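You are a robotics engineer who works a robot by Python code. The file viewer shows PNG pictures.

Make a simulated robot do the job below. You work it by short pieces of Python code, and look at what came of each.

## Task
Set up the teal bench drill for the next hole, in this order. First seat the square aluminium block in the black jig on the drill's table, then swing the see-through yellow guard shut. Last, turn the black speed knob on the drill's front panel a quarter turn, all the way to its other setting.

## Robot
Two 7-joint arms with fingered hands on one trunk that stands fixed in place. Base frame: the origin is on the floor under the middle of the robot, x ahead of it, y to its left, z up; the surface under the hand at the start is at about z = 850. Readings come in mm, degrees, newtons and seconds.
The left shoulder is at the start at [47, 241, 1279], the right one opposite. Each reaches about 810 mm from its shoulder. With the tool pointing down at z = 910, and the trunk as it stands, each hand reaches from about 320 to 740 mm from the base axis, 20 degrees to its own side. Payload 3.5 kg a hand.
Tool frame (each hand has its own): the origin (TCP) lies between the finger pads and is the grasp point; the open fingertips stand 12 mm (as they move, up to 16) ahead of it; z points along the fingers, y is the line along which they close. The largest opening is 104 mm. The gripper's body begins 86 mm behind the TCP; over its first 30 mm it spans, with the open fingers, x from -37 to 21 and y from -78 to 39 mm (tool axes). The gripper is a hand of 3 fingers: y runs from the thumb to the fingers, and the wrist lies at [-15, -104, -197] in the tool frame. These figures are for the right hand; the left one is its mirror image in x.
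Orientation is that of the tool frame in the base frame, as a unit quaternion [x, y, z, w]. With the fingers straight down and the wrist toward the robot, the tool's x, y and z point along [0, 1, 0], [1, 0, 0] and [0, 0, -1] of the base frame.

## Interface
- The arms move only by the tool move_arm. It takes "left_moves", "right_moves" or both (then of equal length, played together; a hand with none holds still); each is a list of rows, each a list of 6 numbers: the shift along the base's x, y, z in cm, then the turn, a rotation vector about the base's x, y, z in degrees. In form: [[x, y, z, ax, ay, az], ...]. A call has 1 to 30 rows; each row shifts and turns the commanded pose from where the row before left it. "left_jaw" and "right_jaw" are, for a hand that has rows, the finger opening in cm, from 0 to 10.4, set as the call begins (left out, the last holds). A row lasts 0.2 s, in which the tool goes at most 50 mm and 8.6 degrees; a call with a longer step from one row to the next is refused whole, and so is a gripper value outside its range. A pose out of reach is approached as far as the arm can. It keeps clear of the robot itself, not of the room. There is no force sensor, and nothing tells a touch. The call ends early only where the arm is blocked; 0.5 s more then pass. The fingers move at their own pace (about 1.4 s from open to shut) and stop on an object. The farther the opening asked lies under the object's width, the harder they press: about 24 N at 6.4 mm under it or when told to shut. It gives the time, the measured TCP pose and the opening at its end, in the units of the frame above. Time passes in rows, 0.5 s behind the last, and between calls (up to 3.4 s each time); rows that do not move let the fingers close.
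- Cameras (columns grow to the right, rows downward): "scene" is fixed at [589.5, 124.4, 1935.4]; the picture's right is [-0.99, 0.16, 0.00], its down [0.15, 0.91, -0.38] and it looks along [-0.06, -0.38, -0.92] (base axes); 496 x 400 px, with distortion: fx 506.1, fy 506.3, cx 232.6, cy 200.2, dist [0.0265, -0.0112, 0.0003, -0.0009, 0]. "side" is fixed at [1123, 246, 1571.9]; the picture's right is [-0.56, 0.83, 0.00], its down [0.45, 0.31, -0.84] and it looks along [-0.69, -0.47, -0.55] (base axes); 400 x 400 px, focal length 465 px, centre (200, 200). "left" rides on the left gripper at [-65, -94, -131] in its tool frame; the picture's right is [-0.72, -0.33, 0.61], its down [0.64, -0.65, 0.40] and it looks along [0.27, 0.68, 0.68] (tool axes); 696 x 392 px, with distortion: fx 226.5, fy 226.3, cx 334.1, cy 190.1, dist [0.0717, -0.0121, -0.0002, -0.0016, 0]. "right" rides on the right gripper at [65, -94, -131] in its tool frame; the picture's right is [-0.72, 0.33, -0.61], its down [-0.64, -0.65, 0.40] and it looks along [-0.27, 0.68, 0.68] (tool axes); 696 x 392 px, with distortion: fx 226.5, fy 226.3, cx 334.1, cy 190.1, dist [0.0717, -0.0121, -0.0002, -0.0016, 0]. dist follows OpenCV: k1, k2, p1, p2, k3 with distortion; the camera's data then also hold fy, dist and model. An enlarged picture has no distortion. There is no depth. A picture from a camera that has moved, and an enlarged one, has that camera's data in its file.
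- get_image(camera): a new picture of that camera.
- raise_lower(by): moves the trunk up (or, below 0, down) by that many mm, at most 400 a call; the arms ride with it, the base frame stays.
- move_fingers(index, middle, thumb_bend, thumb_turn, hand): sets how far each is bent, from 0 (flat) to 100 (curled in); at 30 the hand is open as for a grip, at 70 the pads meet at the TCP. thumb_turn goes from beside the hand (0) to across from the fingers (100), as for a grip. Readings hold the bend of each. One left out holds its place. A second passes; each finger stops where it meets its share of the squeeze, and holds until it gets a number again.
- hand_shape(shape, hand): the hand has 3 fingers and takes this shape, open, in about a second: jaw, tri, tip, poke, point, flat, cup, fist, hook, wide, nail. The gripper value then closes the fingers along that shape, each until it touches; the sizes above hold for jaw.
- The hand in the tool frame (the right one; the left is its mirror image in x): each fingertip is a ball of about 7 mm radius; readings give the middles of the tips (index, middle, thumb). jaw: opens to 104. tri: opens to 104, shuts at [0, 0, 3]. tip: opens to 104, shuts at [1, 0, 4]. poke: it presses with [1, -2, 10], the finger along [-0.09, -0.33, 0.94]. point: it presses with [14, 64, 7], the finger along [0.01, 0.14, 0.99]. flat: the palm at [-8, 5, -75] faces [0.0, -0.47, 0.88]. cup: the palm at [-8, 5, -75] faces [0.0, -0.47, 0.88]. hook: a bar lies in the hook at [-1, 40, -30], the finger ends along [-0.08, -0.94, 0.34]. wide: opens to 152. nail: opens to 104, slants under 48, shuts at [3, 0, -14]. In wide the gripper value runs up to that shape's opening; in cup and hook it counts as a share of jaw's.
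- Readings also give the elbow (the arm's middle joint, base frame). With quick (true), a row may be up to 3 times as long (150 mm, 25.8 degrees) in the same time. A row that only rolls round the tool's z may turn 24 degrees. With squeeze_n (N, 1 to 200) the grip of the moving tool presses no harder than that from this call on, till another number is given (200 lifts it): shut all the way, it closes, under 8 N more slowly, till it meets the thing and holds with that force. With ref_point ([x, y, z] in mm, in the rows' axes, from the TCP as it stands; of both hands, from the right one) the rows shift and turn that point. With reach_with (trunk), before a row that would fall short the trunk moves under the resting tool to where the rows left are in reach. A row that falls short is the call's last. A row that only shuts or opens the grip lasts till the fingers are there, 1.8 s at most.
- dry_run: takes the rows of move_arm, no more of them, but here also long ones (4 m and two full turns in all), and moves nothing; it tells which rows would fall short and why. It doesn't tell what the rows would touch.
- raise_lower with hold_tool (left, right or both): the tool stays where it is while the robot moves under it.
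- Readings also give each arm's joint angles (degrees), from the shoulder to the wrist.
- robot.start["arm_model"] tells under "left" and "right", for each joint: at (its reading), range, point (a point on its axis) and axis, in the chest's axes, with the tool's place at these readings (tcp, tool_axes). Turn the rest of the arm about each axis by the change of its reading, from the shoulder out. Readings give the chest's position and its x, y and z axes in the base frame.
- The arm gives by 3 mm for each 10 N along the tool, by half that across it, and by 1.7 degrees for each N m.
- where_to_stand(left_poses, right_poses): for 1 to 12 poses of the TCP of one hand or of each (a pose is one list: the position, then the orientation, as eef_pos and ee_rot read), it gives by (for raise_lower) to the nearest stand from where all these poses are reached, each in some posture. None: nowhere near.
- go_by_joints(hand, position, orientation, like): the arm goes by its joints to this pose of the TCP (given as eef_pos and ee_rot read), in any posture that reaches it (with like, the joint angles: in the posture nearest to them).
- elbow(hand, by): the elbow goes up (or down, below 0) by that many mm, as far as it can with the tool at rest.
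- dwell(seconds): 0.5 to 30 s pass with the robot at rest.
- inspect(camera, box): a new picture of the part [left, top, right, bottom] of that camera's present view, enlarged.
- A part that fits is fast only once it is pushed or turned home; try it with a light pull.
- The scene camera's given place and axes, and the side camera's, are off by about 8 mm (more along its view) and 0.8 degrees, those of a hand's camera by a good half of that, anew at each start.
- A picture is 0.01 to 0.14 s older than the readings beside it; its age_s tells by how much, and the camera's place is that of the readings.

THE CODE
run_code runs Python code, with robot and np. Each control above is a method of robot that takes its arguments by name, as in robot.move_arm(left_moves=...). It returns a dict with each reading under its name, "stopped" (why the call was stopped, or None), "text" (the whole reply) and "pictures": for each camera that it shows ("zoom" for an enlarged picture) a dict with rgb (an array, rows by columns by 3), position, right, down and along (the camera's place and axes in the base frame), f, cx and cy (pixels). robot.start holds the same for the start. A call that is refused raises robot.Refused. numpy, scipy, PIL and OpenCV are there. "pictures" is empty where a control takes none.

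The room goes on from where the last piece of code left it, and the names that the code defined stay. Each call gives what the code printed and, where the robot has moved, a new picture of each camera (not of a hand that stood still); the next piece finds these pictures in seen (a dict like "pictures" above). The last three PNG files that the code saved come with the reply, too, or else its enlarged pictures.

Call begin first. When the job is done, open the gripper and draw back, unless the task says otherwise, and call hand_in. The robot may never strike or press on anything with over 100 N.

Request:
begin()

```text
The code runs in /workdir/runs/start0.
time: 0.0
left_eef_pos: [500.2, 91.7, 1293.3]
left_ee_rot: [0.707, 0.707, 0.0, 0.0]
left_width: 103.9
left_shape: jaw
left_bend: [30.0, 30.0, 30.0, 97.0]
left_fingertips: [[-6.2, 58.1, 2.8], [11.3, 59.2, 3.7], [0.2, -58.7, 2.5]]
left_joint angles: [98.4, 19.1, -52.6, 96.6, 58.9, -115.2, 60.0]
left_elbow: [337.5, 320.4, 1318.4]
right_eef_pos: [476.0, -283.7, 1287.1]
right_ee_rot: [0.707, 0.707, 0.0, 0.0]
right_width: 103.4
right_shape: jaw
right_bend: [30.0, 30.0, 30.0, 97.0]
right_fingertips: [[5.8, 57.7, 2.3], [-11.4, 58.7, 4.3], [0.3, -58.6, 1.9]]
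right_joint angles: [90.1, 49.9, -40.9, 108.0, 69.3, -111.0, 43.1]
right_elbow: [258.0, -458.9, 1285.7]
trunk travel left (down, up): [-375.0, 379.0]
chest position: [26.8, 0.7, 1281.0]
chest axes: [[0.9972, 0.0, -0.0753], [0.0, 1.0, 0.0], [0.0753, 0.0, 0.9972]]
at 0 s; pictures: scene, right, left, side
```

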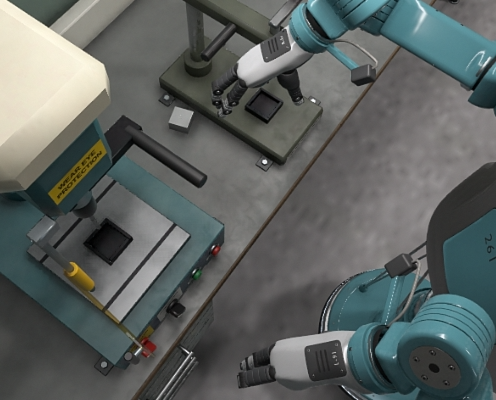

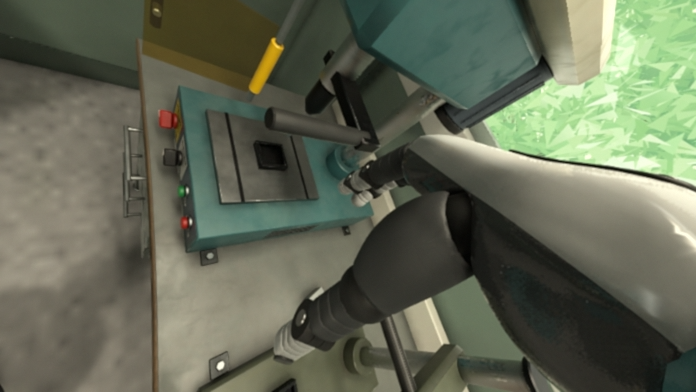

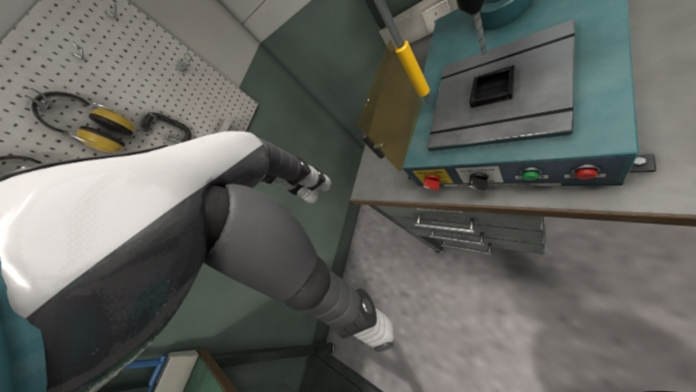

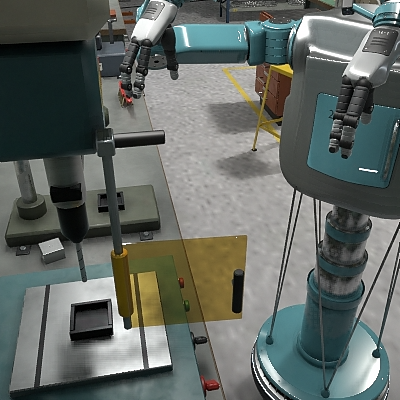

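```python
import json
s=robot.start
print(s.keys())
for k,v in s['pictures'].items():
    print(k,{a:(b if a!='rgb' else b.shape) for a,b in v.items()})
print(s['arm_model'])
from PIL import Image
def save(p,name,scale=1):
    im=Image.fromarray(np.asarray(p['rgb']).astype(np.uint8))
    if scale!=1: im=im.resize((int(im.width*scale),int(im.height*scale)),Image.LANCZOS)
    im.save(name)
Z={}
r=robot.inspect(camera='scene',box=[0,160,260,400]); Z['s1']=r['pictures']['zoom']
print({a:(b if a!='rgb' else b.shape) for a,b in Z['s1'].items()})
r=robot.inspect(camera='scene',box=[130,70,230,160]); Z['s2']=r['pictures']['zoom']
r=robot.inspect(camera='side',box=[0,160,270,400]); Z['d1']=r['pictures']['zoom']
for k in Z: save(Z[k],k+'.png')
```

```text
dict_keys(['stopped', 'text', 'time', 'left_eef_pos', 'left_ee_rot', 'left_width', 'left_shape', 'left_bend', 'left_fingertips', 'left_joint angles', 'left_elbow', 'right_eef_pos', 'right_ee_rot', 'right_width', 'right_shape', 'right_bend', 'right_fingertips', 'right_joint angles', 'right_elbow', 'trunk travel left (down, up)', 'chest position', 'chest axes', 'pictures', 'arm_model'])
scene {'position': array([ 589.5,  124.4, 1935.4]), 'right': array([-0.9865,  0.1636,  0.    ]), 'down': array([ 0.1511,  0.9114, -0.3828]), 'along': array([-0.0626, -0.3776, -0.9238]), 'f': 506.1, 'cx': 232.6, 'cy': 200.2, 'fy': 506.3, 'dist': array([ 0.0265, -0.0112,  0.0003, -0.0009,  0.    ]), 'model': 'radial', 'age_s': 0.083, 'rgb': (400, 496, 3)}
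right {'position': array([ 381.3, -220.3, 1418.1]), 'right': array([ 0.325 , -0.7206,  0.6125]), 'down': array([-0.6535, -0.6393, -0.4054]), 'along': array([ 0.6837, -0.2684, -0.6787]), 'f': 226.5, 'cx': 334.1, 'cy': 190.1, 'fy': 226.3, 'dist': array([ 0.0717, -0.0121, -0.0002, -0.0016,  0.    ]), 'model': 'radial', 'age_s': 0.054, 'rgb': (392, 696, 3)}
left {'position': array([ 406.2,   26.1, 1425.6]), 'right': array([-0.3257, -0.7194, -0.6134]), 'down': array([-0.6534,  0.6402, -0.4038]), 'along': array([ 0.6833,  0.2694, -0.6786]), 'f': 226.5, 'cx': 334.1, 'cy': 190.1, 'fy': 226.3, 'dist': array([ 0.0717, -0.0121, -0.0002, -0.0016,  0.    ]), 'model': 'radial', 'age_s': 0.041, 'rgb': (392, 696, 3)}
side {'position': array([1123. ,  246. , 1571.9]), 'right': array([-0.5592,  0.8291,  0.    ]), 'down': array([ 0.454 ,  0.3062, -0.8367]), 'along': array([-0.6937, -0.4679, -0.5476]), 'f': 464.7, 'cx': 200.0, 'cy': 200.0, 'age_s': 0.036, 'rgb': (400, 400, 3)}
{'left': {'at': [98.41, 19.1, -52.61, 96.62, 58.9, -115.17, 59.96], 'range': [[-66.0, 170.0], [-23.0, 147.0], [-147.0, 147.0], [2.0, 144.0], [-164.0, 164.0], [-115.0, 115.0], [-172.0, 172.0]], 'point': [[20.0, 173.5, 0.0], [20.0, 240.5, 0.0], [104.6, 270.1, 12.5], [306.8, 317.7, 60.0], [339.3, 254.7, 121.2], [350.6, 106.4, 238.3], [386.9, 106.4, 197.0]], 'axis': [[0.0, -1.0, 0.0], [-0.1462, 0.0, 0.9893], [-0.9348, -0.3273, -0.1381], [0.3127, -0.5738, -0.7569], [-0.0596, 0.7835, -0.6186], [-0.6502, -0.5006, -0.5715], [-0.6602, 0.0, 0.7511]], 'slides': [False, False, False, False, False, False, False], 'tcp': [469.6, 91.3, 49.4], 'tool_axes': [[-0.0001, 1.0, -0.0001], [0.9972, 0.0001, 0.0752], [0.0752, -0.0001, -0.9972]]}, 'right': {'at': [90.13, 49.93, -40.92, 107.97, 69.33, -110.98, 43.07], 'range': [[-66.0, 170.0], [-23.0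, 147.0], [-147.0, 147.0], [2.0, 144.0], [-164.0, 164.0], [-115.0, 115.0], [-172.0, 172.0]], 'point': [[20.0, -173.5, 0.0], [20.0, -240.5, 0.0], [78.2, -309.8, 0.1], [228.5, -459.2, 22.2], [275.2, -419.6, 93.0], [327.5, -299.0, 229.2], [363.8, -299.0, 187.9]], 'axis': [[0.0, -1.0, 0.0], [0.0023, 0.0, -1.0], [0.6437, -0.7653, 0.0015], [-0.5798, -0.4864, 0.6537], [0.2765, 0.6372, 0.7194], [0.5125, -0.731, 0.4505], [0.66, -0.0002, -0.7513]], 'slides': [False, False, False, False, False, False, False], 'tcp': [446.5, -283.9, 40.4], 'tool_axes': [[0.0008, 1.0, 0.0004], [0.9972, -0.0008, 0.075], [0.075, 0.0003, -0.9972]]}}
{'position': array([ 589.5,  124.4, 1935.4]), 'right': array([-0.9865,  0.1636,  0.    ]), 'down': array([ 0.1511,  0.9114, -0.3828]), 'along': array([-0.0626, -0.3776, -0.9238]), 'f': 834.7, 'cx': 415.9, 'cy': 66.1, 'age_s': 0.083, 'rgb': (394, 496, 3)}
at 0 s; pictures: s1.png, s2.png, d1.png
```

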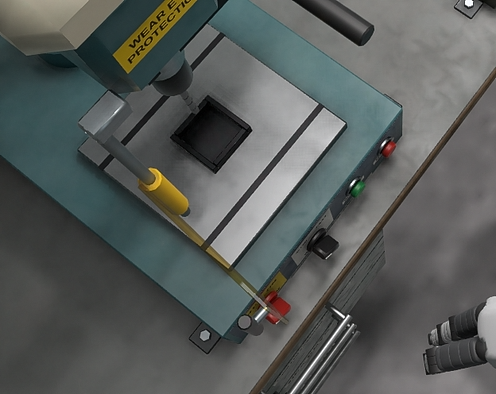

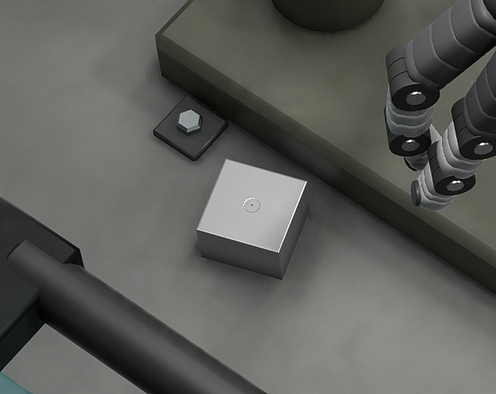

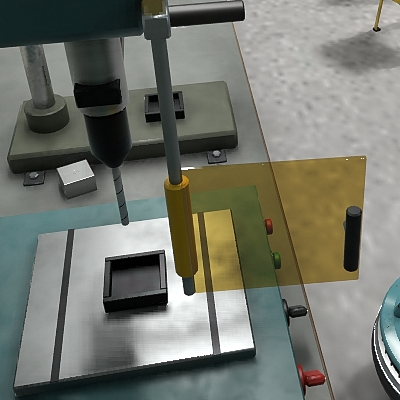

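```python
import cv2
from scipy.spatial.transform import Rotation as Rot
np.set_printoptions(precision=2,suppress=True,linewidth=150)
def ray(p,u,v):
    if 'dist' in p and p['dist'] is not None:
        K=np.array([[p['f'],0,p['cx']],[0,p.get('fy',p['f']),p['cy']],[0,0,1]])
        x,y=cv2.undistortPoints(np.array([[[u,v]]],float),K,np.array(p['dist'],float))[0,0]
    else:
        x,y=(u-p['cx'])/p['f'],(v-p['cy'])/p['f']
    d=np.array(p['along'])+x*np.array(p['right'])+y*np.array(p['down'])
    return np.array(p['position'],float),d/np.linalg.norm(d)
def proj(p,X):
    X=np.asarray(X,float)-p['position']
    c=np.array([X@p['right'],X@p['down'],X@p['along']])
    x,y=c[0]/c[2],c[1]/c[2]
    if 'dist' in p and p['dist'] is not None:
        k1,k2,p1,p2,k3=p['dist']; r2=x*x+y*y; g=1+k1*r2+k2*r2*r2+k3*r2**3
        x,y=x*g+2*p1*x*y+p2*(r2+2*x*x), y*g+p1*(r2+2*y*y)+2*p2*x*y
    return np.array([p['cx']+p['f']*x,p['cy']+p.get('fy',p['f'])*y])
def tri(*obs):
    A=np.zeros((3,3));b=np.zeros(3);R=[]
    for p,u,v in obs:
        o,d=ray(p,u,v);M=np.eye(3)-np.outer(d,d);A+=M;b+=M@o;R.append((o,M))
    X=np.linalg.solve(A,b)
    return X,np.array([np.linalg.norm(M@(X-o)) for o,M in R])
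def onz(p,u,v,z):
    o,d=ray(p,u,v);return o+d*(z-o[2])/d[2]
def zoom(cam,box,name,scale=1):
    r=robot.inspect(camera=cam,box=box);p=r['pictures']['zoom'];Z[name]=p;save(p,name+'.png',scale);return p
zoom('scene',[70,205,150,275],'s3',2)
zoom('side',[50,275,130,355],'d2',2)
zoom('side',[15,215,95,295],'d3',2)
```

```text
at 0 s; pictures: s3.png, d2.png, d3.png
```

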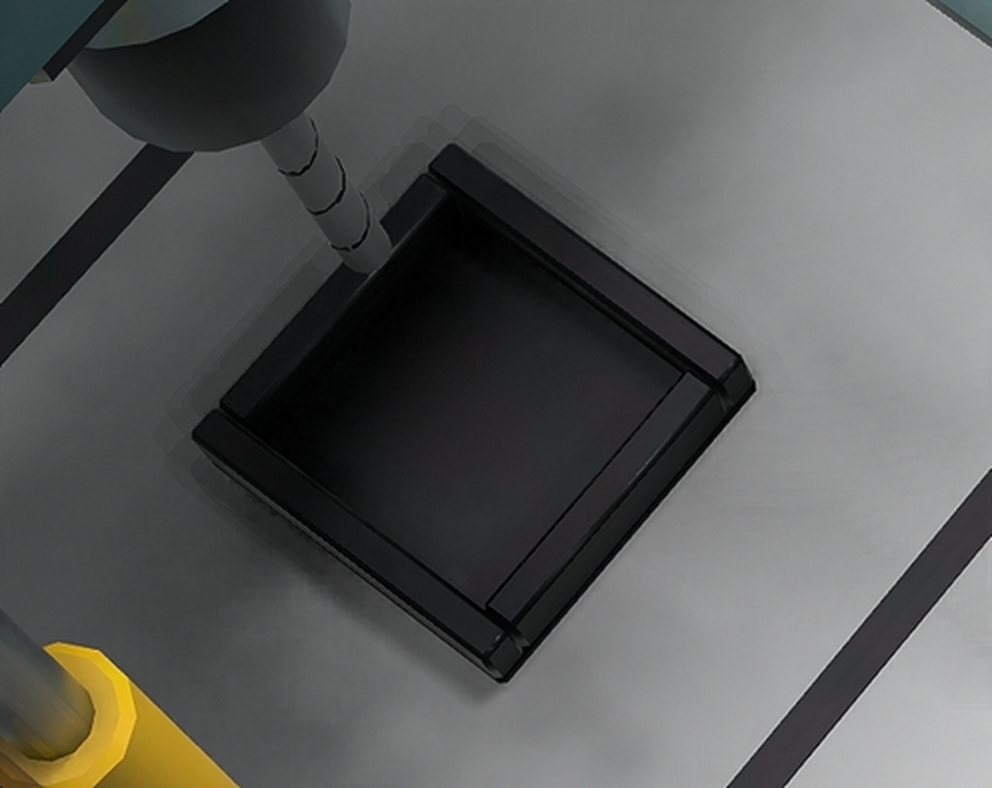

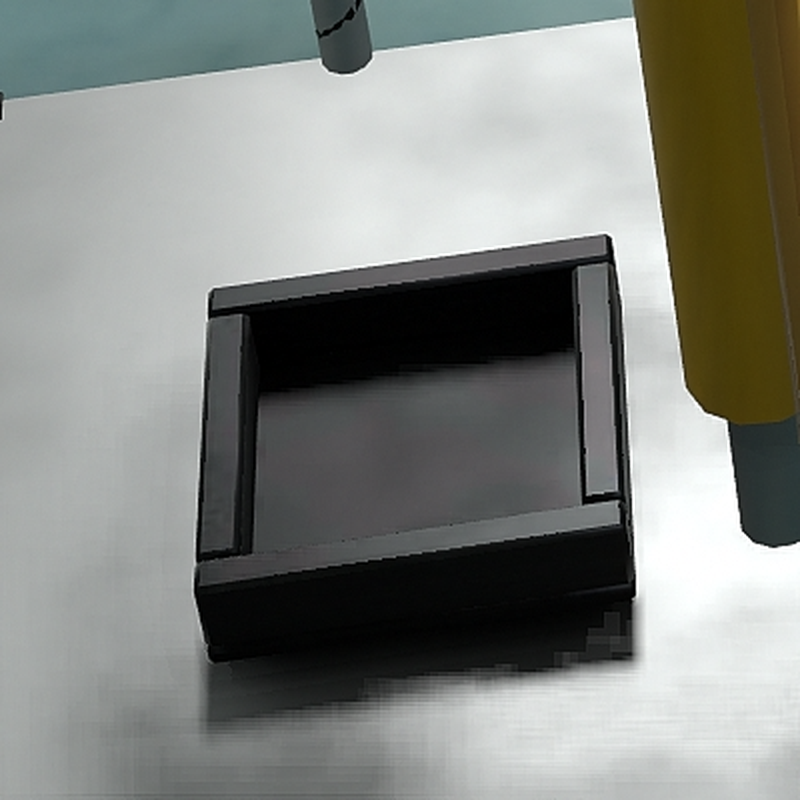

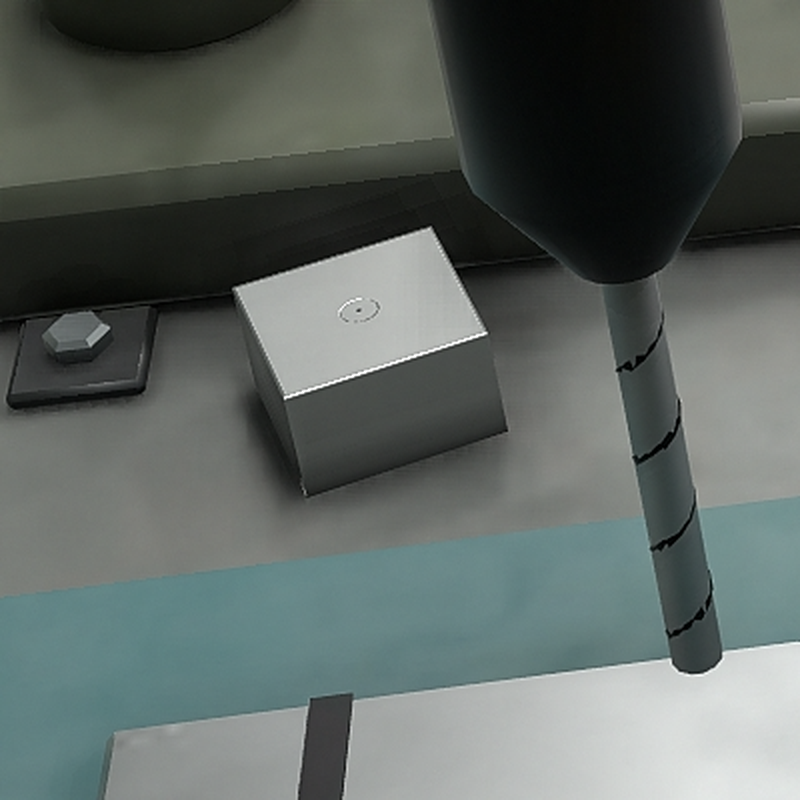

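```python
def T2(n1,a,s1,n2,b,s2):
    X,e=tri((Z[n1],a[0]/s1,a[1]/s1),(Z[n2],b[0]/s2,b[1]/s2));return X,e
J=[]
for a,b in [((450,143),(212,290)),((738,355),(610,236)),((490,660),(625,503)),((193,433),(197,566))]:
    X,e=T2('s3',a,2,'d2',b,2);J.append(X);print('jig',X,e)
J=np.array(J);print(J.mean(0),[np.linalg.norm(J[i]-J[(i+1)%4]) for i in range(4)])
for i in range(4):
    d=J[(i+1)%4]-J[i];print(np.degrees(np.arctan2(d[1],d[0])))
B=[]
for a,b in [((226,159),(233,288)),((307,181),(431,228)),((280,251),(488,334)),((197,230),(286,397))]:
    X,e=T2('s2',a,1,'d3',b,2);B.append(X);print('blk',X,e)
B=np.array(B);print(B.mean(0),[np.linalg.norm(B[i]-B[(i+1)%4]) for i in range(4)])
for i in range(4):
    d=B[(i+1)%4]-B[i];print(np.degrees(np.arctan2(d[1],d[0])))
print('blk bottom',T2('s2',(281,279),1,'d3',(508,431),2),T2('s2',(202,257),1,'d3',(305,495),2))
print('bit tip',T2('s3',(368,255),2,'d2',(347,60),2))
print('table corners',T2('s1',(346,122),1,'d1',(231,209),1),T2('s1',(228,268),1,'d1',(255,349),1),T2('s1',(79,150),1,'d1',(14,386),1),T2('s1',(218,31),1,'d1',(38,234),1))
print('knob',T2('s1',(326,246),1,'d1',(297,311),1))
print('green',T2('s1',(359,188),1,'d1',(278,260),1),'red',T2('s1',(390,148),1,'d1',(269,227),1),'estop',T2('s1',(279,306),1,'d1',(315,378),1))
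print('handle top',T2('s1',(244,323),1,'d1',(354,210),1))
print('hinge top',T2('s1',(150,179),1,'d1',(176,182),1),'hinge bot',T2('s1',(185,211),1,'d1',(190,291),1))
print('feed handle end',T2('s1',(366,35),1,'d1',(241,11),1))
```

```text
jig [ 777.04 -260.83  988.3 ] [6.21 6.21]
jig [ 730.28 -212.4   989.48] [6.47 6.47]
jig [ 776.21 -164.13  994.71] [5.46 5.46]
jig [ 823.44 -212.73  993.84] [5.87 5.87]
[ 776.74 -212.52  991.58] [np.float64(67.32959634074021), np.float64(66.83090150155094), np.float64(67.7800603294028), np.float64(67.05968254106259)]
133.99544512719362
46.427002651871405
-45.81719965513867
-133.97081377830048
blk [ 613.56 -574.39  871.64] [5.52 5.52]
blk [ 570.82 -552.64  871.78] [5.46 5.46]
blk [ 591.39 -510.2   871.74] [5.78 5.78]
blk [ 634.77 -530.23  873.02] [5.73 5.73]
[ 602.64 -541.87  872.04] [np.float64(47.95230077239837), np.float64(47.166737937392675), np.float64(47.79540155480257), np.float64(49.00422954955879)]
153.0330470662006
64.13952662811772
-24.791050866947703
-115.65786091476937
blk bottom (array([ 593.13, -508.41,  843.96]), array([6.25, 6.25])) (array([ 635.42, -530.94,  843.02]), array([5.7, 5.7]))
bit tip (array([ 776.39, -212.83, 1065.59]), array([5.13, 5.13]))
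table corners (array([ 617.47, -204.03,  973.1 ]), array([6.47, 6.47])) (array([771.9 , -51.44, 973.4 ]), array([8.12, 8.12])) (array([ 937.15, -222.4 ,  970.24]), array([6.73, 6.73])) (array([ 772.68, -375.05,  954.17]), array([8.24, 8.24]))
knob (array([664.49, -70.61, 912.54]), array([7.31, 7.31]))
green (array([ 614.63, -133.68,  919.25]), array([7.31, 7.31])) red (array([ 568.99, -180.16,  916.21]), array([6.5, 6.5])) estop (array([727.86,  -7.29, 909.44]), array([10.07, 10.07]))
handle top (array([ 725.39,   32.69, 1169.88]), array([4.62, 4.62]))
hinge top (array([ 796.21, -106.83, 1185.46]), array([4.61, 4.61])) hinge bot (array([ 798.12, -106.33, 1049.43]), array([6.38, 6.38]))
feed handle end (array([ 581.54, -195.52, 1240.39]), array([2.06, 2.06]))
at 0 s; pictures: none, as the robot has not moved
```

```python
zoom('left',[400,140,620,220],'l1',1.5)
zoom('right',[140,40,400,270],'r1',1.5)
zoom('scene',[130,0,340,180],'s4',2)
```

```text
at 0 s; pictures: l1.png, r1.png, s4.png
```

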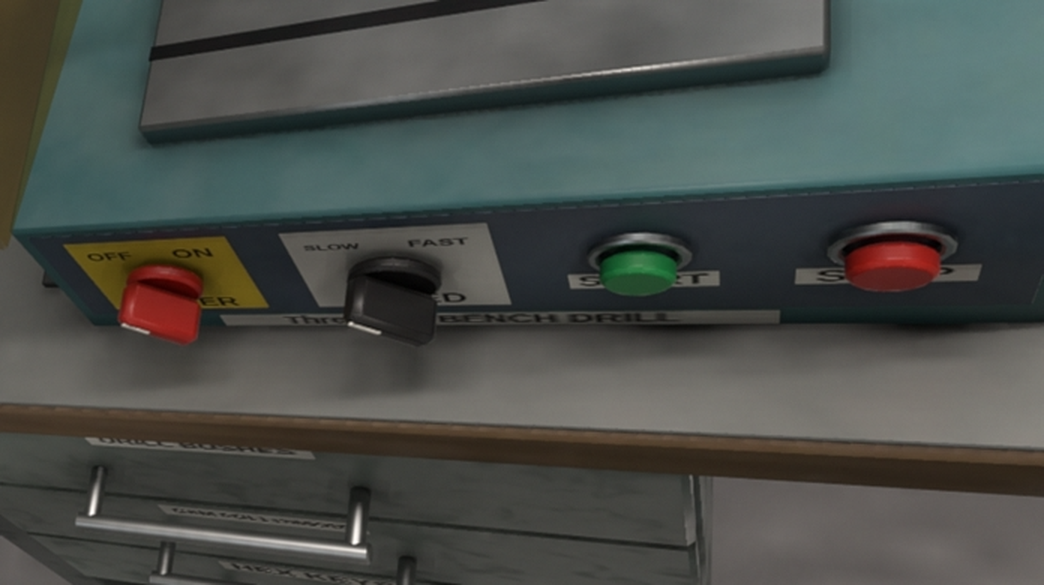

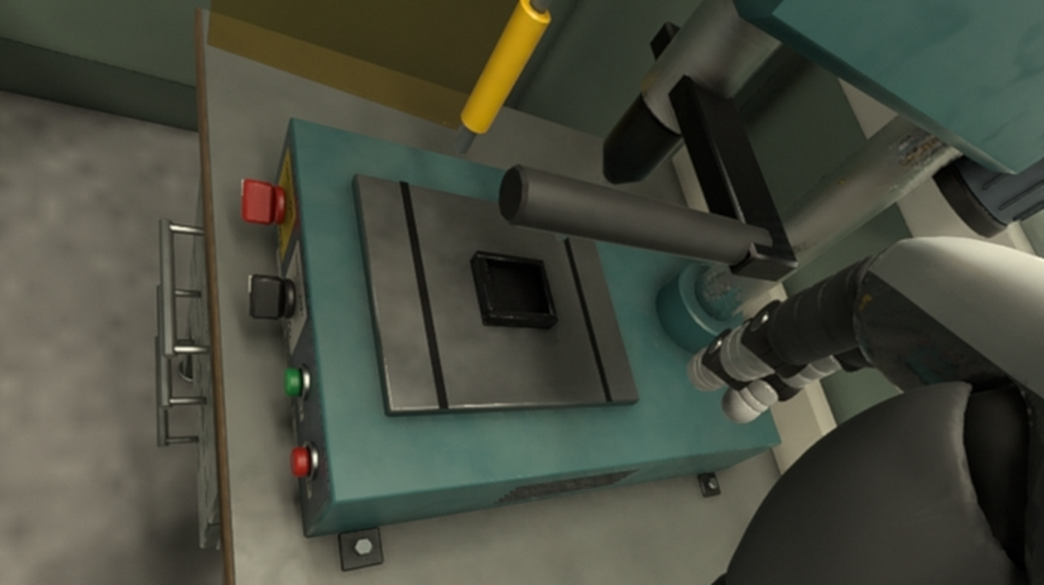

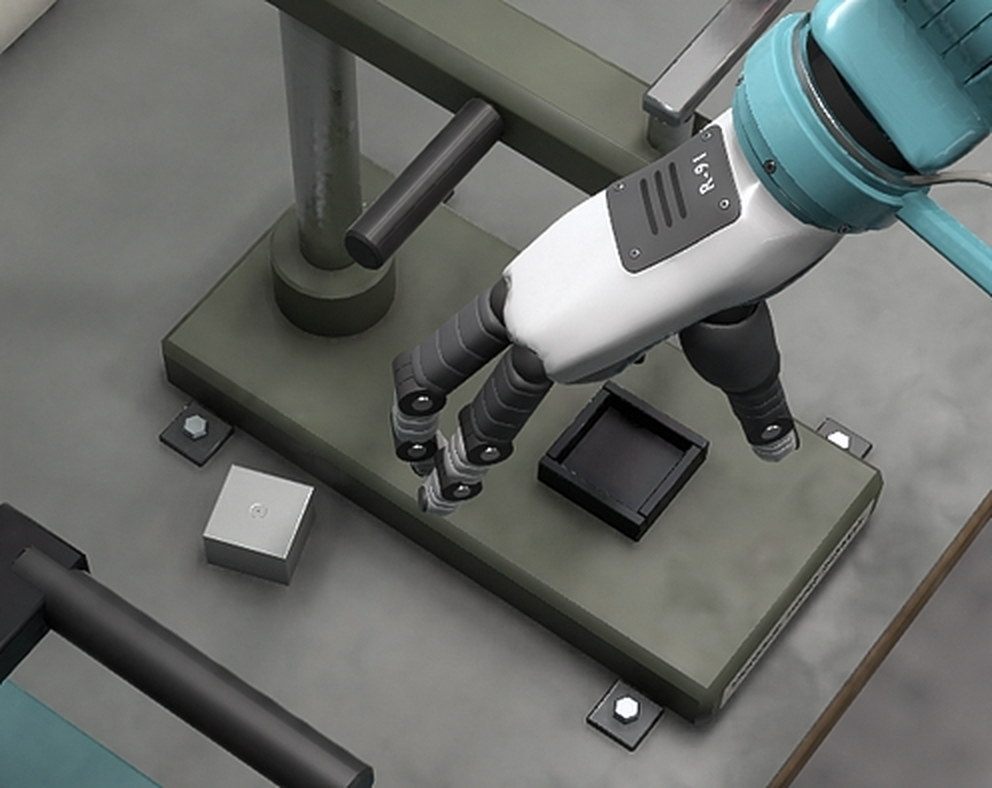

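```python
zoom('side',[0,120,180,300],'d4',2)
zoom('right',[180,270,520,392],'r2',1.5)
zoom('side',[100,0,200,100],'d5',2)
```

```text
at 0 s; pictures: d4.png, r2.png, d5.png
```

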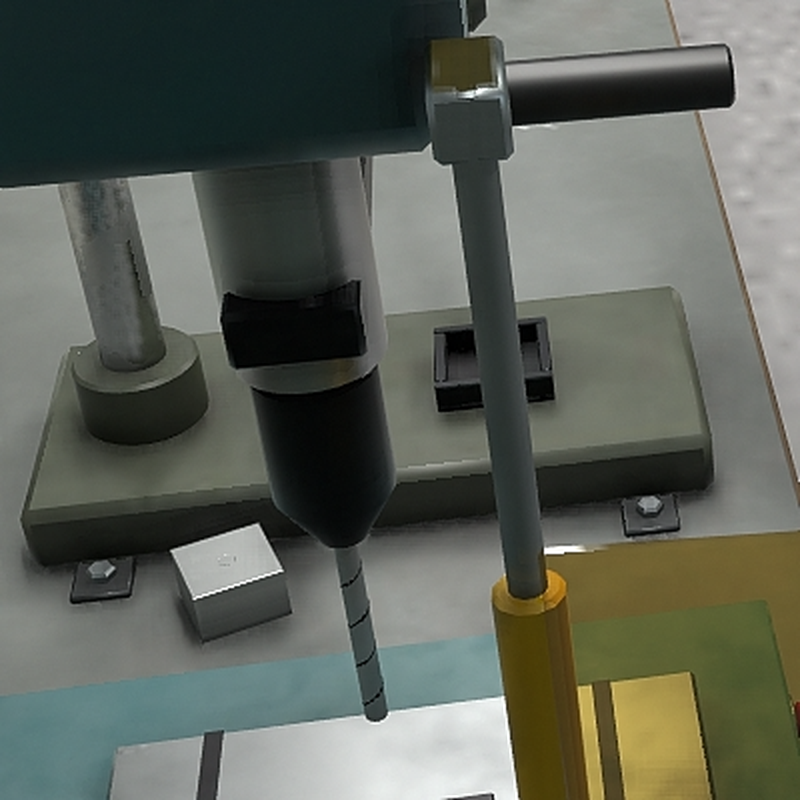

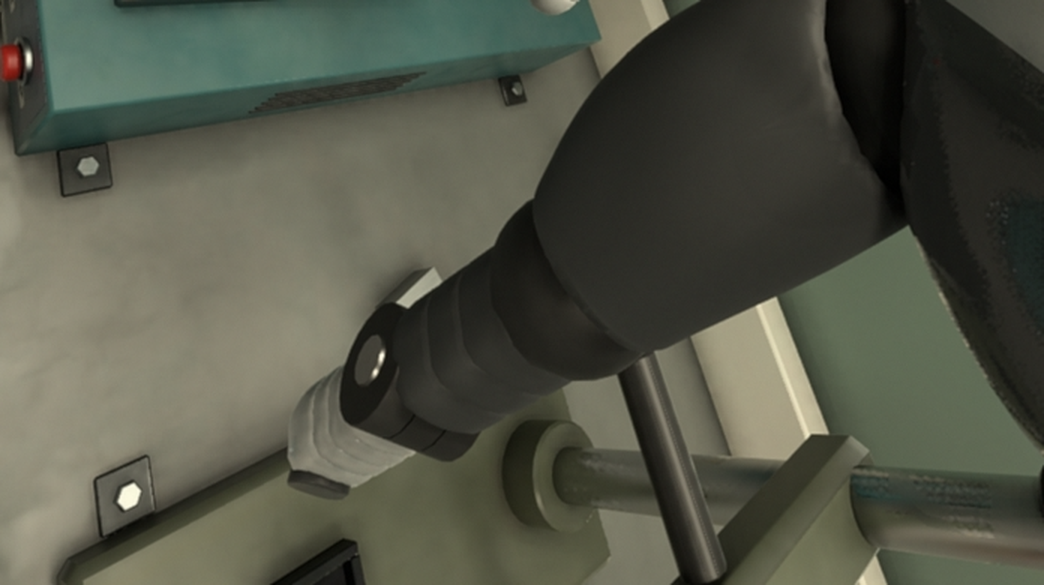

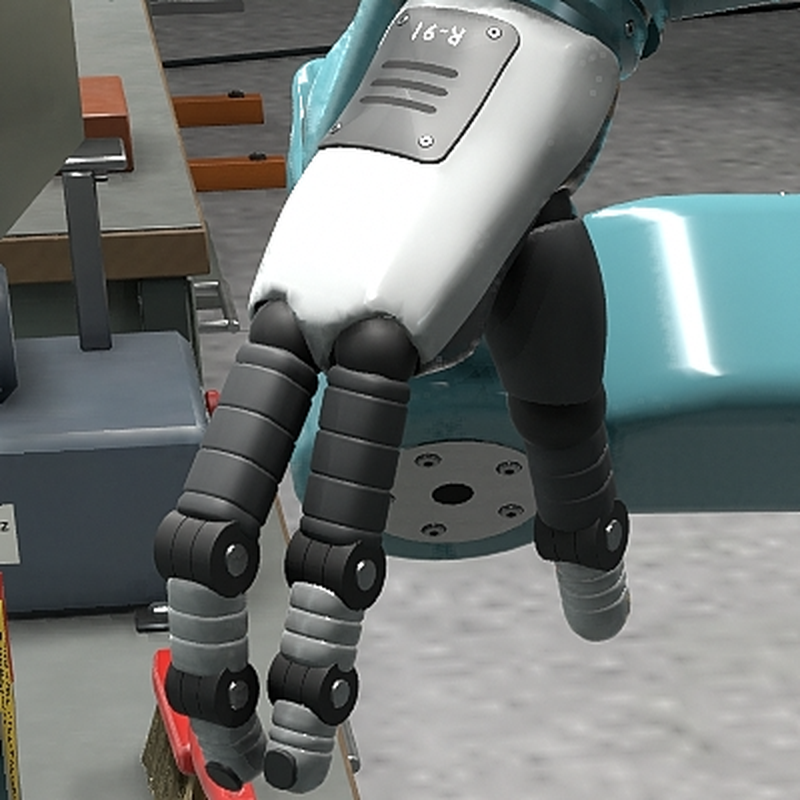

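```python
from scipy.optimize import least_squares
CAM={'s1':'scene','s2':'scene','s3':'scene','s4':'scene','d1':'side','d2':'side','d3':'side','d4':'side','d5':'side','r1':'right','r2':'right','l1':'left'}
SC={'s1':1,'s2':1,'d1':1,'s3':2,'d2':2,'d3':2,'s4':2,'d4':2,'d5':2,'r1':1.5,'r2':1.5,'l1':1.5}
def zoom(cam,box,name,scale=2):
    r=robot.inspect(camera=cam,box=box);p=r['pictures']['zoom'];Z[name]=p;CAM[name]=cam;SC[name]=scale;save(p,name+'.png',scale);return p
COR={c:np.zeros(6) for c in ['scene','side','right','left']}
def corr(p,c):
    M=np.array([p['right'],p['down'],p['along']]).T
    M2=M@Rot.from_rotvec(np.radians(c[3:])).as_matrix()
    q=dict(p);q['position']=np.array(p['position'])+M@c[:3];q['right'],q['down'],q['along']=M2.T
    return q
def C(n): return corr(Z[n],COR[CAM[n]])
def tips(r,h):
    R=Rot.from_quat(r[h+'_ee_rot']).as_matrix();return np.array(r[h+'_eef_pos'])+np.array(r[h+'_fingertips'])@R.T
OBS={
'jA':[('s3',450,143),('d2',212,290),('r1',557,320)],
'jB':[('s3',738,355),('d2',610,236),('r1',484,321)],
'jC':[('s3',490,660),('d2',625,503),('r1',473,253)],
'jD':[('s3',193,433),('d2',197,566),('r1',545,257)],
'tFR':[('s1',346,122),('d4',693,673),('r1',386,411),('l1',828,48)],
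'tFL':[('s1',228,268),('d1',255,349),('r1',354,176),('l1',140,123)],
'tBR':[('d3',112,732),('r1',637,400)],
'b1':[('s2',226,159),('d3',233,288)],'b2':[('s2',307,181),('d3',431,228)],'b3':[('s2',280,251),('d3',488,334)],'b4':[('s2',197,230),('d3',286,397)],
'b3l':[('s2',281,279),('d3',508,431)],'b4l':[('s2',202,257),('d3',305,495)],
'boltB':[('s2',189,118),('d3',76,327)],
'boltF':[('s4',626,706),('d4',650,503),('r2',128,496)],
'green':[('l1',638,277),('r1',289,381),('s1',361,189),('d1',280,260)],
'red':[('l1',893,273),('r1',296,462),('s1',391,149),('d1',271,227)],
'baseFR':[('s1',402,106),('d4',767,600),('r1',334,498)],
'baseFL':[('s1',222,336),('r1',292,119),('l1',15,230)],
'feed':[('s1',367,35),('d4',730,75),('r1',511,194)],
'bit':[('s3',368,255),('d2',347,60)],
}
tp=tips(robot.start,'right')
KNOWN=[(tp[0],[('d5',298,765),('s4',440,497)]),(tp[1],[('d5',232,762)]),(tp[2],[('d5',595,610),('s4',775,443)])]
def triN(obs):
    return tri(*[(C(n),u/SC[n],v/SC[n]) for n,u,v in obs])
def BA(verbose=True):
    cams=list(COR);names=list(OBS)
    x0=np.concatenate([COR[c] for c in cams]+[triN(OBS[n])[0] for n in names])
    def res(x):
        co={c:x[6*i:6*i+6] for i,c in enumerate(cams)};P={n:corr(Z[n],co[CAM[n]]) for n in CAM}
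        r=[]
        for c in cams:
            k=1 if c in('scene','side') else .55
            r+=list(co[c]/(k*np.array([5,5,8,.5,.5,.5])))
        def add(X,obs,sg):
            for n,u,v in obs:
                p=P[n];dd=(X-p['position'])@p['along']
                e=(proj(p,X)-np.array([u,v])/SC[n])*dd/p['f']
                s_=np.hypot(sg,1.5/SC[n]*dd/p['f'])
                if CAM[n] in('left','right'): s_=np.hypot(s_,.7)
                r.extend(e/s_)
        for i,n in enumerate(names): add(x[24+3*i:27+3*i],OBS[n],.4)
        for X,obs in KNOWN: add(X,obs,1.2)
        return np.array(r)
    so=least_squares(res,x0,loss='soft_l1')
    for i,c in enumerate(cams): COR[c]=so.x[6*i:6*i+6];print(c,COR[c])
    PT={}
    for i,n in enumerate(names):
        PT[n]=so.x[24+3*i:27+3*i]
        if verbose: print(n,PT[n],triN(OBS[n])[1])
    for X,obs in KNOWN: print('known',X,[ (proj(C(n),X)*SC[n]-np.array([u,v])) for n,u,v in obs])
    return PT
PT=BA()
```

```text
scene [-5.75  1.01 -4.37 -0.19  0.98 -0.84]
side [ 3.47 -1.56 10.91  0.4  -0.04  0.16]
right [ 0.66 -2.99  6.51  0.35  0.39  0.09]
left [-0.58 -0.38  4.45  0.06 -0.16  0.01]
jA [ 767.6  -252.82  996.44] [0.34 0.55 0.53]
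jB [ 720.47 -206.64  995.34] [2.49 1.18 2.77]
jC [ 766.08 -158.54 1000.68] [1.8  1.64 1.55]
jD [ 813.35 -205.09 1001.73] [1.25 0.54 1.72]
tFR [ 607.32 -199.58  977.06] [1.89 0.13 2.33 0.58]
tFL [761.21 -46.94 978.59] [1.66 0.9  1.71 1.25]
tBR [ 774.15 -366.14  977.63] [0.17 0.17]
b1 [ 605.42 -563.08  883.06] [0.23 0.23]
b2 [ 562.72 -542.77  882.42] [0.11 0.11]
b3 [ 582.84 -500.9   881.85] [0.04 0.04]
b4 [ 626.19 -519.6   883.92] [0.17 0.17]
b3l [ 584.05 -499.3   854.01] [0.2 0.2]
b4l [ 626.44 -520.72  854.06] [0.52 0.52]
boltB [ 622.9  -604.53  864.58] [0.22 0.22]
boltF [ 412.79 -392.99  865.19] [0.32 0.15 0.23]
green [ 603.18 -128.32  924.75] [0.27 1.3  1.47 1.35]
red [ 558.07 -174.28  922.18] [0.38 0.61 1.09 0.8 ]
baseFR [ 538.35 -212.45  963.88] [2.15 1.27 1.06]
baseFL [774.82  22.91 962.55] [1.32 0.98 1.39]
feed [ 576.09 -188.79 1246.52] [0.31 0.45 0.43]
bit [ 767.87 -205.45 1072.6 ] [0.14 0.14]
known [ 533.7 -277.9 1284.8] [array([-0.32, -1.02]), array([-2.14,  0.15])]
known [ 534.7 -295.1 1282.8] [array([ 2.9 , -3.21])]
known [ 417.4 -283.4 1285.2] [array([3.62, 4.17]), array([-7.32, -1.46])]
at 0 s; pictures: none, as the robot has not moved
```

```python
print('press handle root',triN([('s4',487,112),('r2',705,578)]))
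X=triN([('s4',487,112),('r2',705,578)])[0]
print('end',onz(C('s4'),362/2,248/2,X[2]))
print('base BL',triN([('s4',166,342),('d4',24,520)]),'FL',triN([('s4',708,686),('d4',706,442)]))
print('col',triN([('s4',333,262),('d4',135,358),('r2',565,475)]))
print('guard handle top',triN([('s1',244,323),('d1',354,210)]),'hinge',triN([('s1',150,179),('d1',176,182),('r1',535,10)]),triN([('s1',185,211),('d1',190,291),('r1',460,150)]))
print('feed root',triN([('s4',25,567),('r1',762,243)]))
Bc=np.mean([PT[k] for k in['b1','b2','b3','b4']],0);print(Bc)
# inner jig
for u,v in [(447,193),(690,373),(487,605),(245,422)]: print(onz(C('s3'),u/2,v/2,998))
for u,v in [(245,315),(575,268),(587,503),(238,555)]: print(onz(C('d2'),u/2,v/2,998))
for sh in ['tip','tri','jaw']:
    r=robot.hand_shape(shape=sh,hand='right');print(sh,r['right_fingertips'],r['right_bend'],r['right_width'])
    r=robot.move_arm(right_moves=[[0]*6],right_jaw=4.7);print(sh,r['right_fingertips'],r['right_bend'],r['right_width'])
    zoom('side',[100,0,200,100],'t_'+sh,1.5)
```

```text
press handle root (array([ 467.28, -564.09, 1142.15]), array([1.68, 1.68]))
end [ 534.22 -495.89 1142.15]
base BL (array([ 633.14, -648.3 ,  884.73]), array([0.39, 0.39])) FL (array([ 370.75, -386.45,  886.05]), array([1.72, 1.72]))
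col (array([ 535.04, -660.3 ,  931.6 ]), array([5.7 , 2.48, 3.76]))
guard handle top (array([ 717.7,   35.9, 1173.4]), array([0.53, 0.53])) hinge (array([ 789.39, -100.18, 1192.03]), array([0.69, 0.75, 0.82])) (array([ 788.69, -101.19, 1055.03]), array([0.27, 0.69, 0.49]))
feed root (array([ 678.87, -292.75, 1253.15]), array([2.32, 2.32]))
[ 594.29 -531.59  882.81]
[ 768.48 -243.25  998.  ]
[ 729.43 -204.1   998.  ]
[ 766.5  -168.08  998.  ]
[ 805.12 -206.67  998.  ]
[ 769.47 -242.26  998.  ]
[ 730.84 -203.97  998.  ]
[ 767.82 -166.35  998.  ]
[ 806.31 -204.68  998.  ]
tip [[1.0, 58.0, 3.1], [-8.1, -2.7, -43.5], [0.3, -58.6, 1.9]] [31.0, 90.0, 30.0, 97.0] 103.0
tip [[0.5, 29.6, 4.5], [-9.7, -3.2, -47.3], [-0.2, -30.7, 2.9]] [52.0, 93.0, 52.0, 100.0] 46.7
tri [[9.4, 57.9, 3.1], [-8.8, 53.3, 3.8], [-0.2, -59.5, 1.8]] [32.0, 35.0, 34.0, 98.0] 93.6
tri [[9.4, 28.8, 4.0], [-8.8, 30.2, 3.8], [-0.3, -31.3, 3.4]] [52.0, 52.0, 52.0, 100.0] 46.2
jaw [[5.8, 57.8, 3.1], [-10.9, 59.2, 4.3], [0.2, -57.6, 1.8]] [31.0, 30.0, 34.0, 100.0] 95.5
jaw [[5.6, 30.2, 3.7], [-11.2, 29.7, 3.9], [0.6, -29.9, 2.5]] [52.0, 52.0, 53.0, 100.0] 45.7
at 8 s; pictures: scene, right, side, t_tip.png, t_tri.png, t_jaw.png
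```

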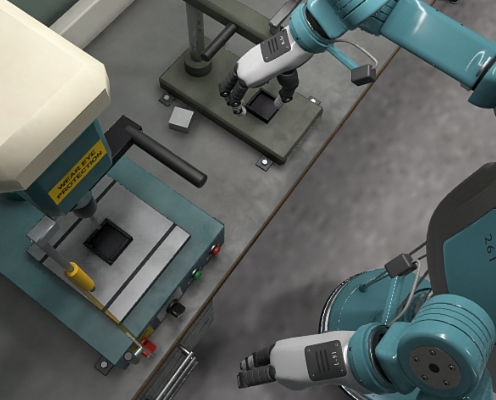

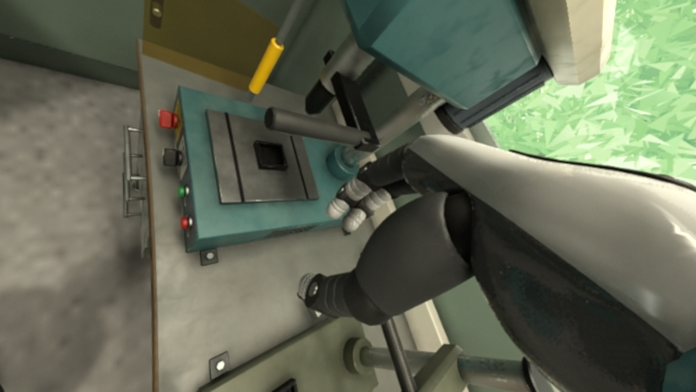

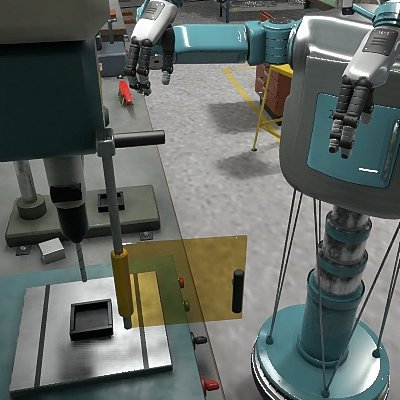

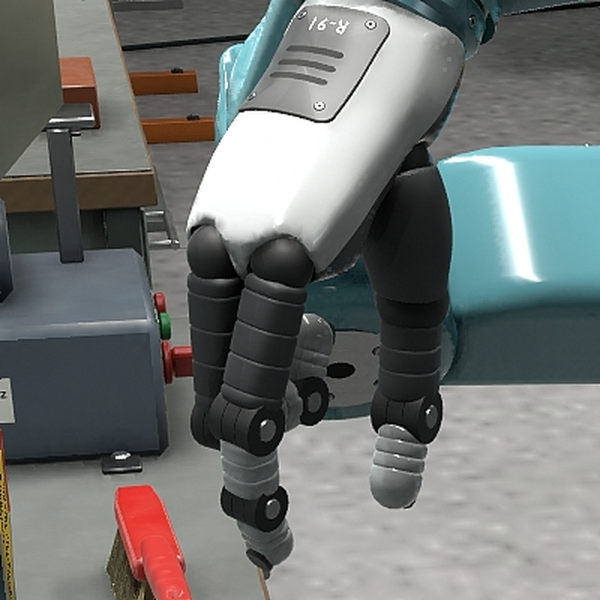

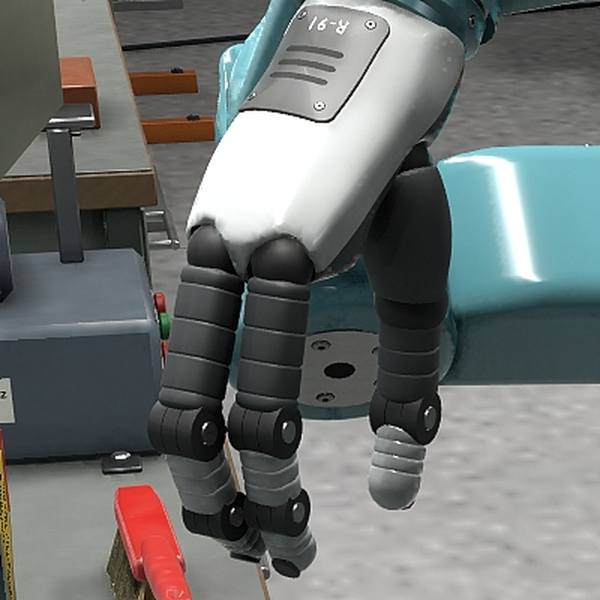

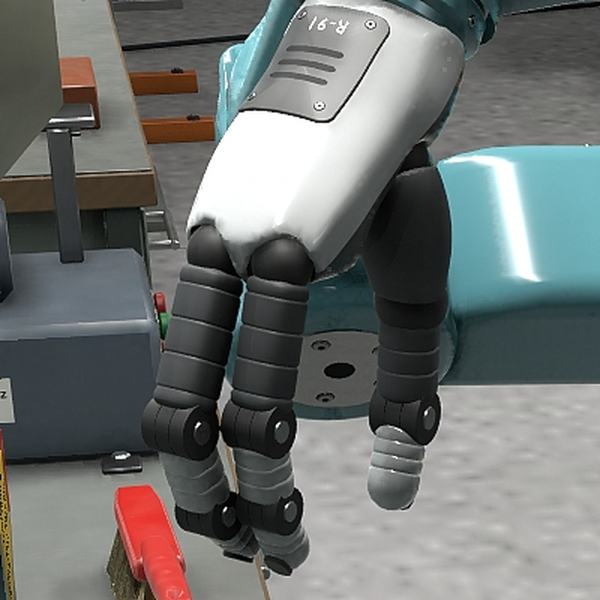

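```python
r=robot.hand_shape(shape='tip',hand='right')
r=robot.move_arm(right_moves=[[0]*6],right_jaw=6.6);print(r['right_fingertips'],r['right_bend'],r['right_width'])
LAST=r
zoom('side',[110,20,190,100],'d6',2)
zoom('scene',[205,45,305,125],'s6',2)
def Rgrip(head,tilt,hand='right'):
    h=np.radians(head);t=np.radians(tilt)
    fw=np.array([np.cos(h),np.sin(h),0]);z=fw*np.sin(t)+np.array([0,0,-np.cos(t)])
    y=np.array([np.sin(h),-np.cos(h),0])*(1 if hand=='right' else -1)
    return np.array([np.cross(y,z),y,z]).T
def pose(p,R): return list(map(float,p))+list(map(float,Rot.from_matrix(R).as_quat()))
for name,ps in [('pick25',[pose([594,-532,878],Rgrip(-25,25))]),('pick45',[pose([594,-532,878],Rgrip(-25,45))]),('jig',[pose([767,-205,1005],Rgrip(44.6,50))]),('all',[pose([594,-532,878],Rgrip(-25,30)),pose([490,-350,878],Rgrip(0,50)),pose([767,-205,1005],Rgrip(44.6,50))])]:
    print(name,robot.where_to_stand(right_poses=ps)['text'])
```

```text
[[0.1, 38.8, 3.8], [-9.0, -3.3, -46.8], [0.0, -39.8, 2.5]] [45.0, 93.0, 45.0, 100.0] 63.5
pick25 by: -200.0
pick45 by: -200.0
jig by: -300.0
all by: -200.0
at 10 s; pictures: scene, right, side, d6.png, s6.png
```

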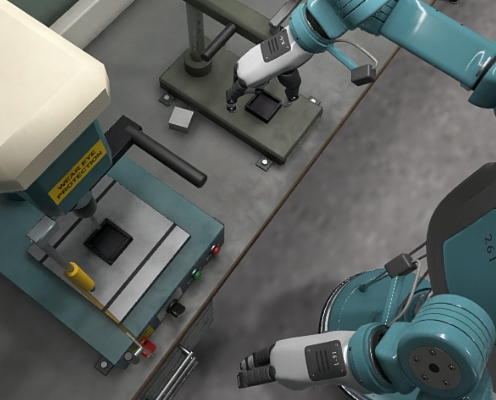

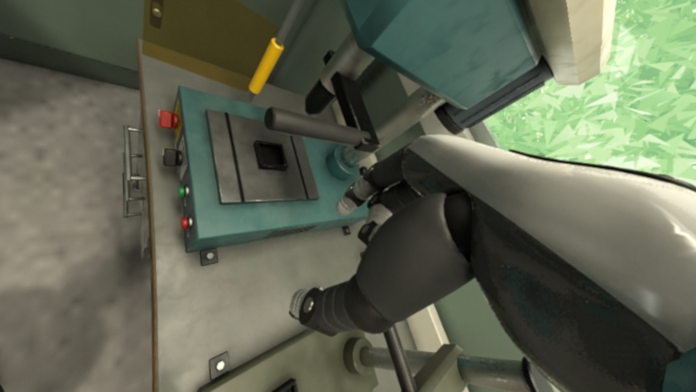

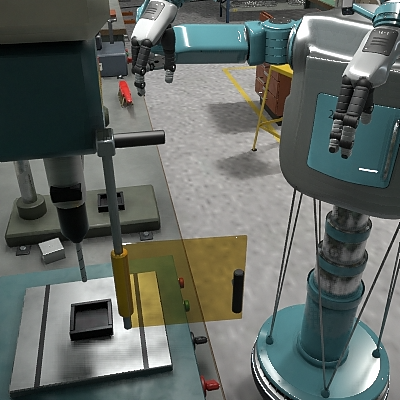

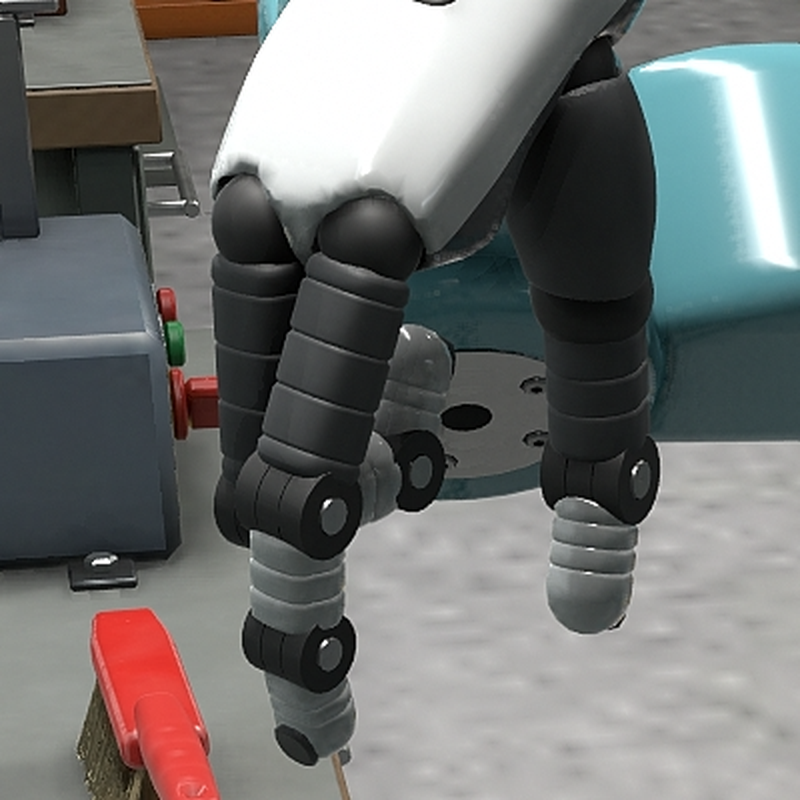

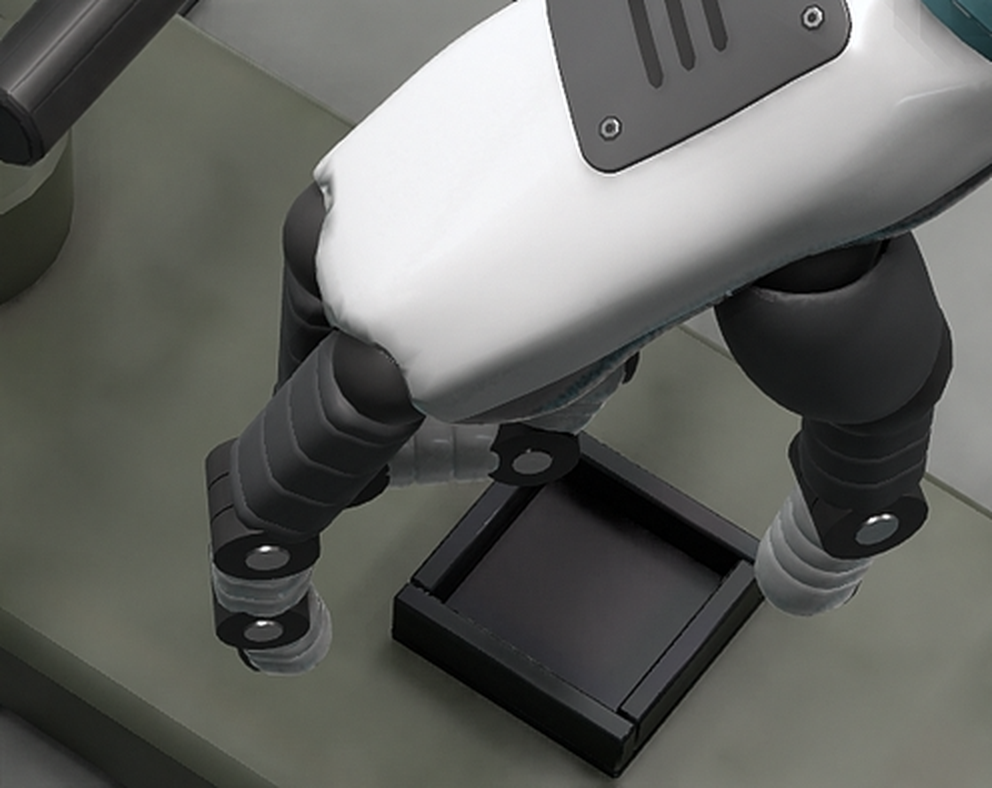

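```python
def cur(r=None,h='right'):
    r=r or LAST
    return np.array(r[h+'_eef_pos']),Rot.from_quat(r[h+'_ee_rot']).as_matrix()
p,R=cur()
for nm,a,b in [('idx PIP pin',(333,516),(267,558)),('idx DIP pin',(329,655),(263,630)),('mid DIP pin',(421,467),(531,461)),('thumb pin',(640,478),(877,528)),('idx tip',(322,728),(297,640)),('thumb tip',(590,593),(803,572)),('mid PIP',(255,500),(345,470))]:
    X,e=triN([('d6',*a),('s6',*b)]);print(nm,(X-p)@R,e)
```

```text
idx PIP pin [ 12.09  44.45 -36.86] [0.22 0.22]
idx DIP pin [  8.43  43.92 -11.9 ] [0.14 0.14]
mid DIP pin [ -2.23   3.01 -32.23] [0.54 0.54]
thumb pin [  7.54 -48.63 -18.69] [0.83 0.83]
idx tip [ 0.06 37.18  4.97] [0.44 0.44]
thumb tip [  0.4  -41.32   2.37] [0.82 0.82]
mid PIP [-10.47  32.07 -30.47] [5.09 5.09]
at 10 s; pictures: none, as the robot has not moved
```

```python
def rows_to(p1,R1,h='right',step=30,astep=6,p0=None,R0=None,n=None):
    if p0 is None: p0,R0=CMD[h]
    dp=np.array(p1,float)-p0;rv=Rot.from_matrix(R1@R0.T).as_rotvec(degrees=True)
    n=n or max(1,int(np.ceil(max(np.linalg.norm(dp)/step,np.linalg.norm(rv)/astep))))
    return [list(map(float,list(dp/10/n)+list(rv/n)))]*n
CMD={h:cur(LAST,h) for h in['left','right']}
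def show(r,h='right'):
    p,R=cur(r,h);print('t',r['time'],'stop',r['stopped'],h,'pos',p,'w',r[h+'_width'],'elbow',r[h+'_elbow'],'q',r[h+'_joint angles'],'chest',r['chest position'])
    print('   err',p-CMD[h][0],Rot.from_matrix(R@CMD[h][1].T).as_rotvec(degrees=True))
def go(p1,R1=None,h='right',step=30,astep=6,jaw=None,n=None,**kw):
    global LAST
    if R1 is None: R1=CMD[h][1]
    rows=rows_to(p1,R1,h,step,astep,n=n)
    a={h+'_moves':rows}
    if jaw is not None: a[h+'_jaw']=jaw
    r=robot.move_arm(**a,**kw);LAST=r;CMD[h]=(np.array(p1,float),R1);show(r,h)
    if r['stopped']: print(r['text']);CMD[h]=cur(r,h)
    return r
rows=rows_to([450,-330,1250],Rgrip(0,45))
print(len(rows))
d=robot.dry_run(right_moves=rows);print(d)
zoom('scene',[160,0,360,120],'s7',2)
```

```text
17
{'stopped': None, 'text': 'every row is in reach\nright fingertips at the last pose, as now bent (base frame): [[453.0, -369.0, 1247.0], [410.0, -327.0, 1277.0], [452.0, -290.0, 1248.0]]', 'every row is in reach': '', 'right fingertips at the last pose, as now bent (base frame)': [[453.0, -369.0, 1247.0], [410.0, -327.0, 1277.0], [452.0, -290.0, 1248.0]], 'pictures': {}}
at 10 s; pictures: scene, side, s7.png
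```

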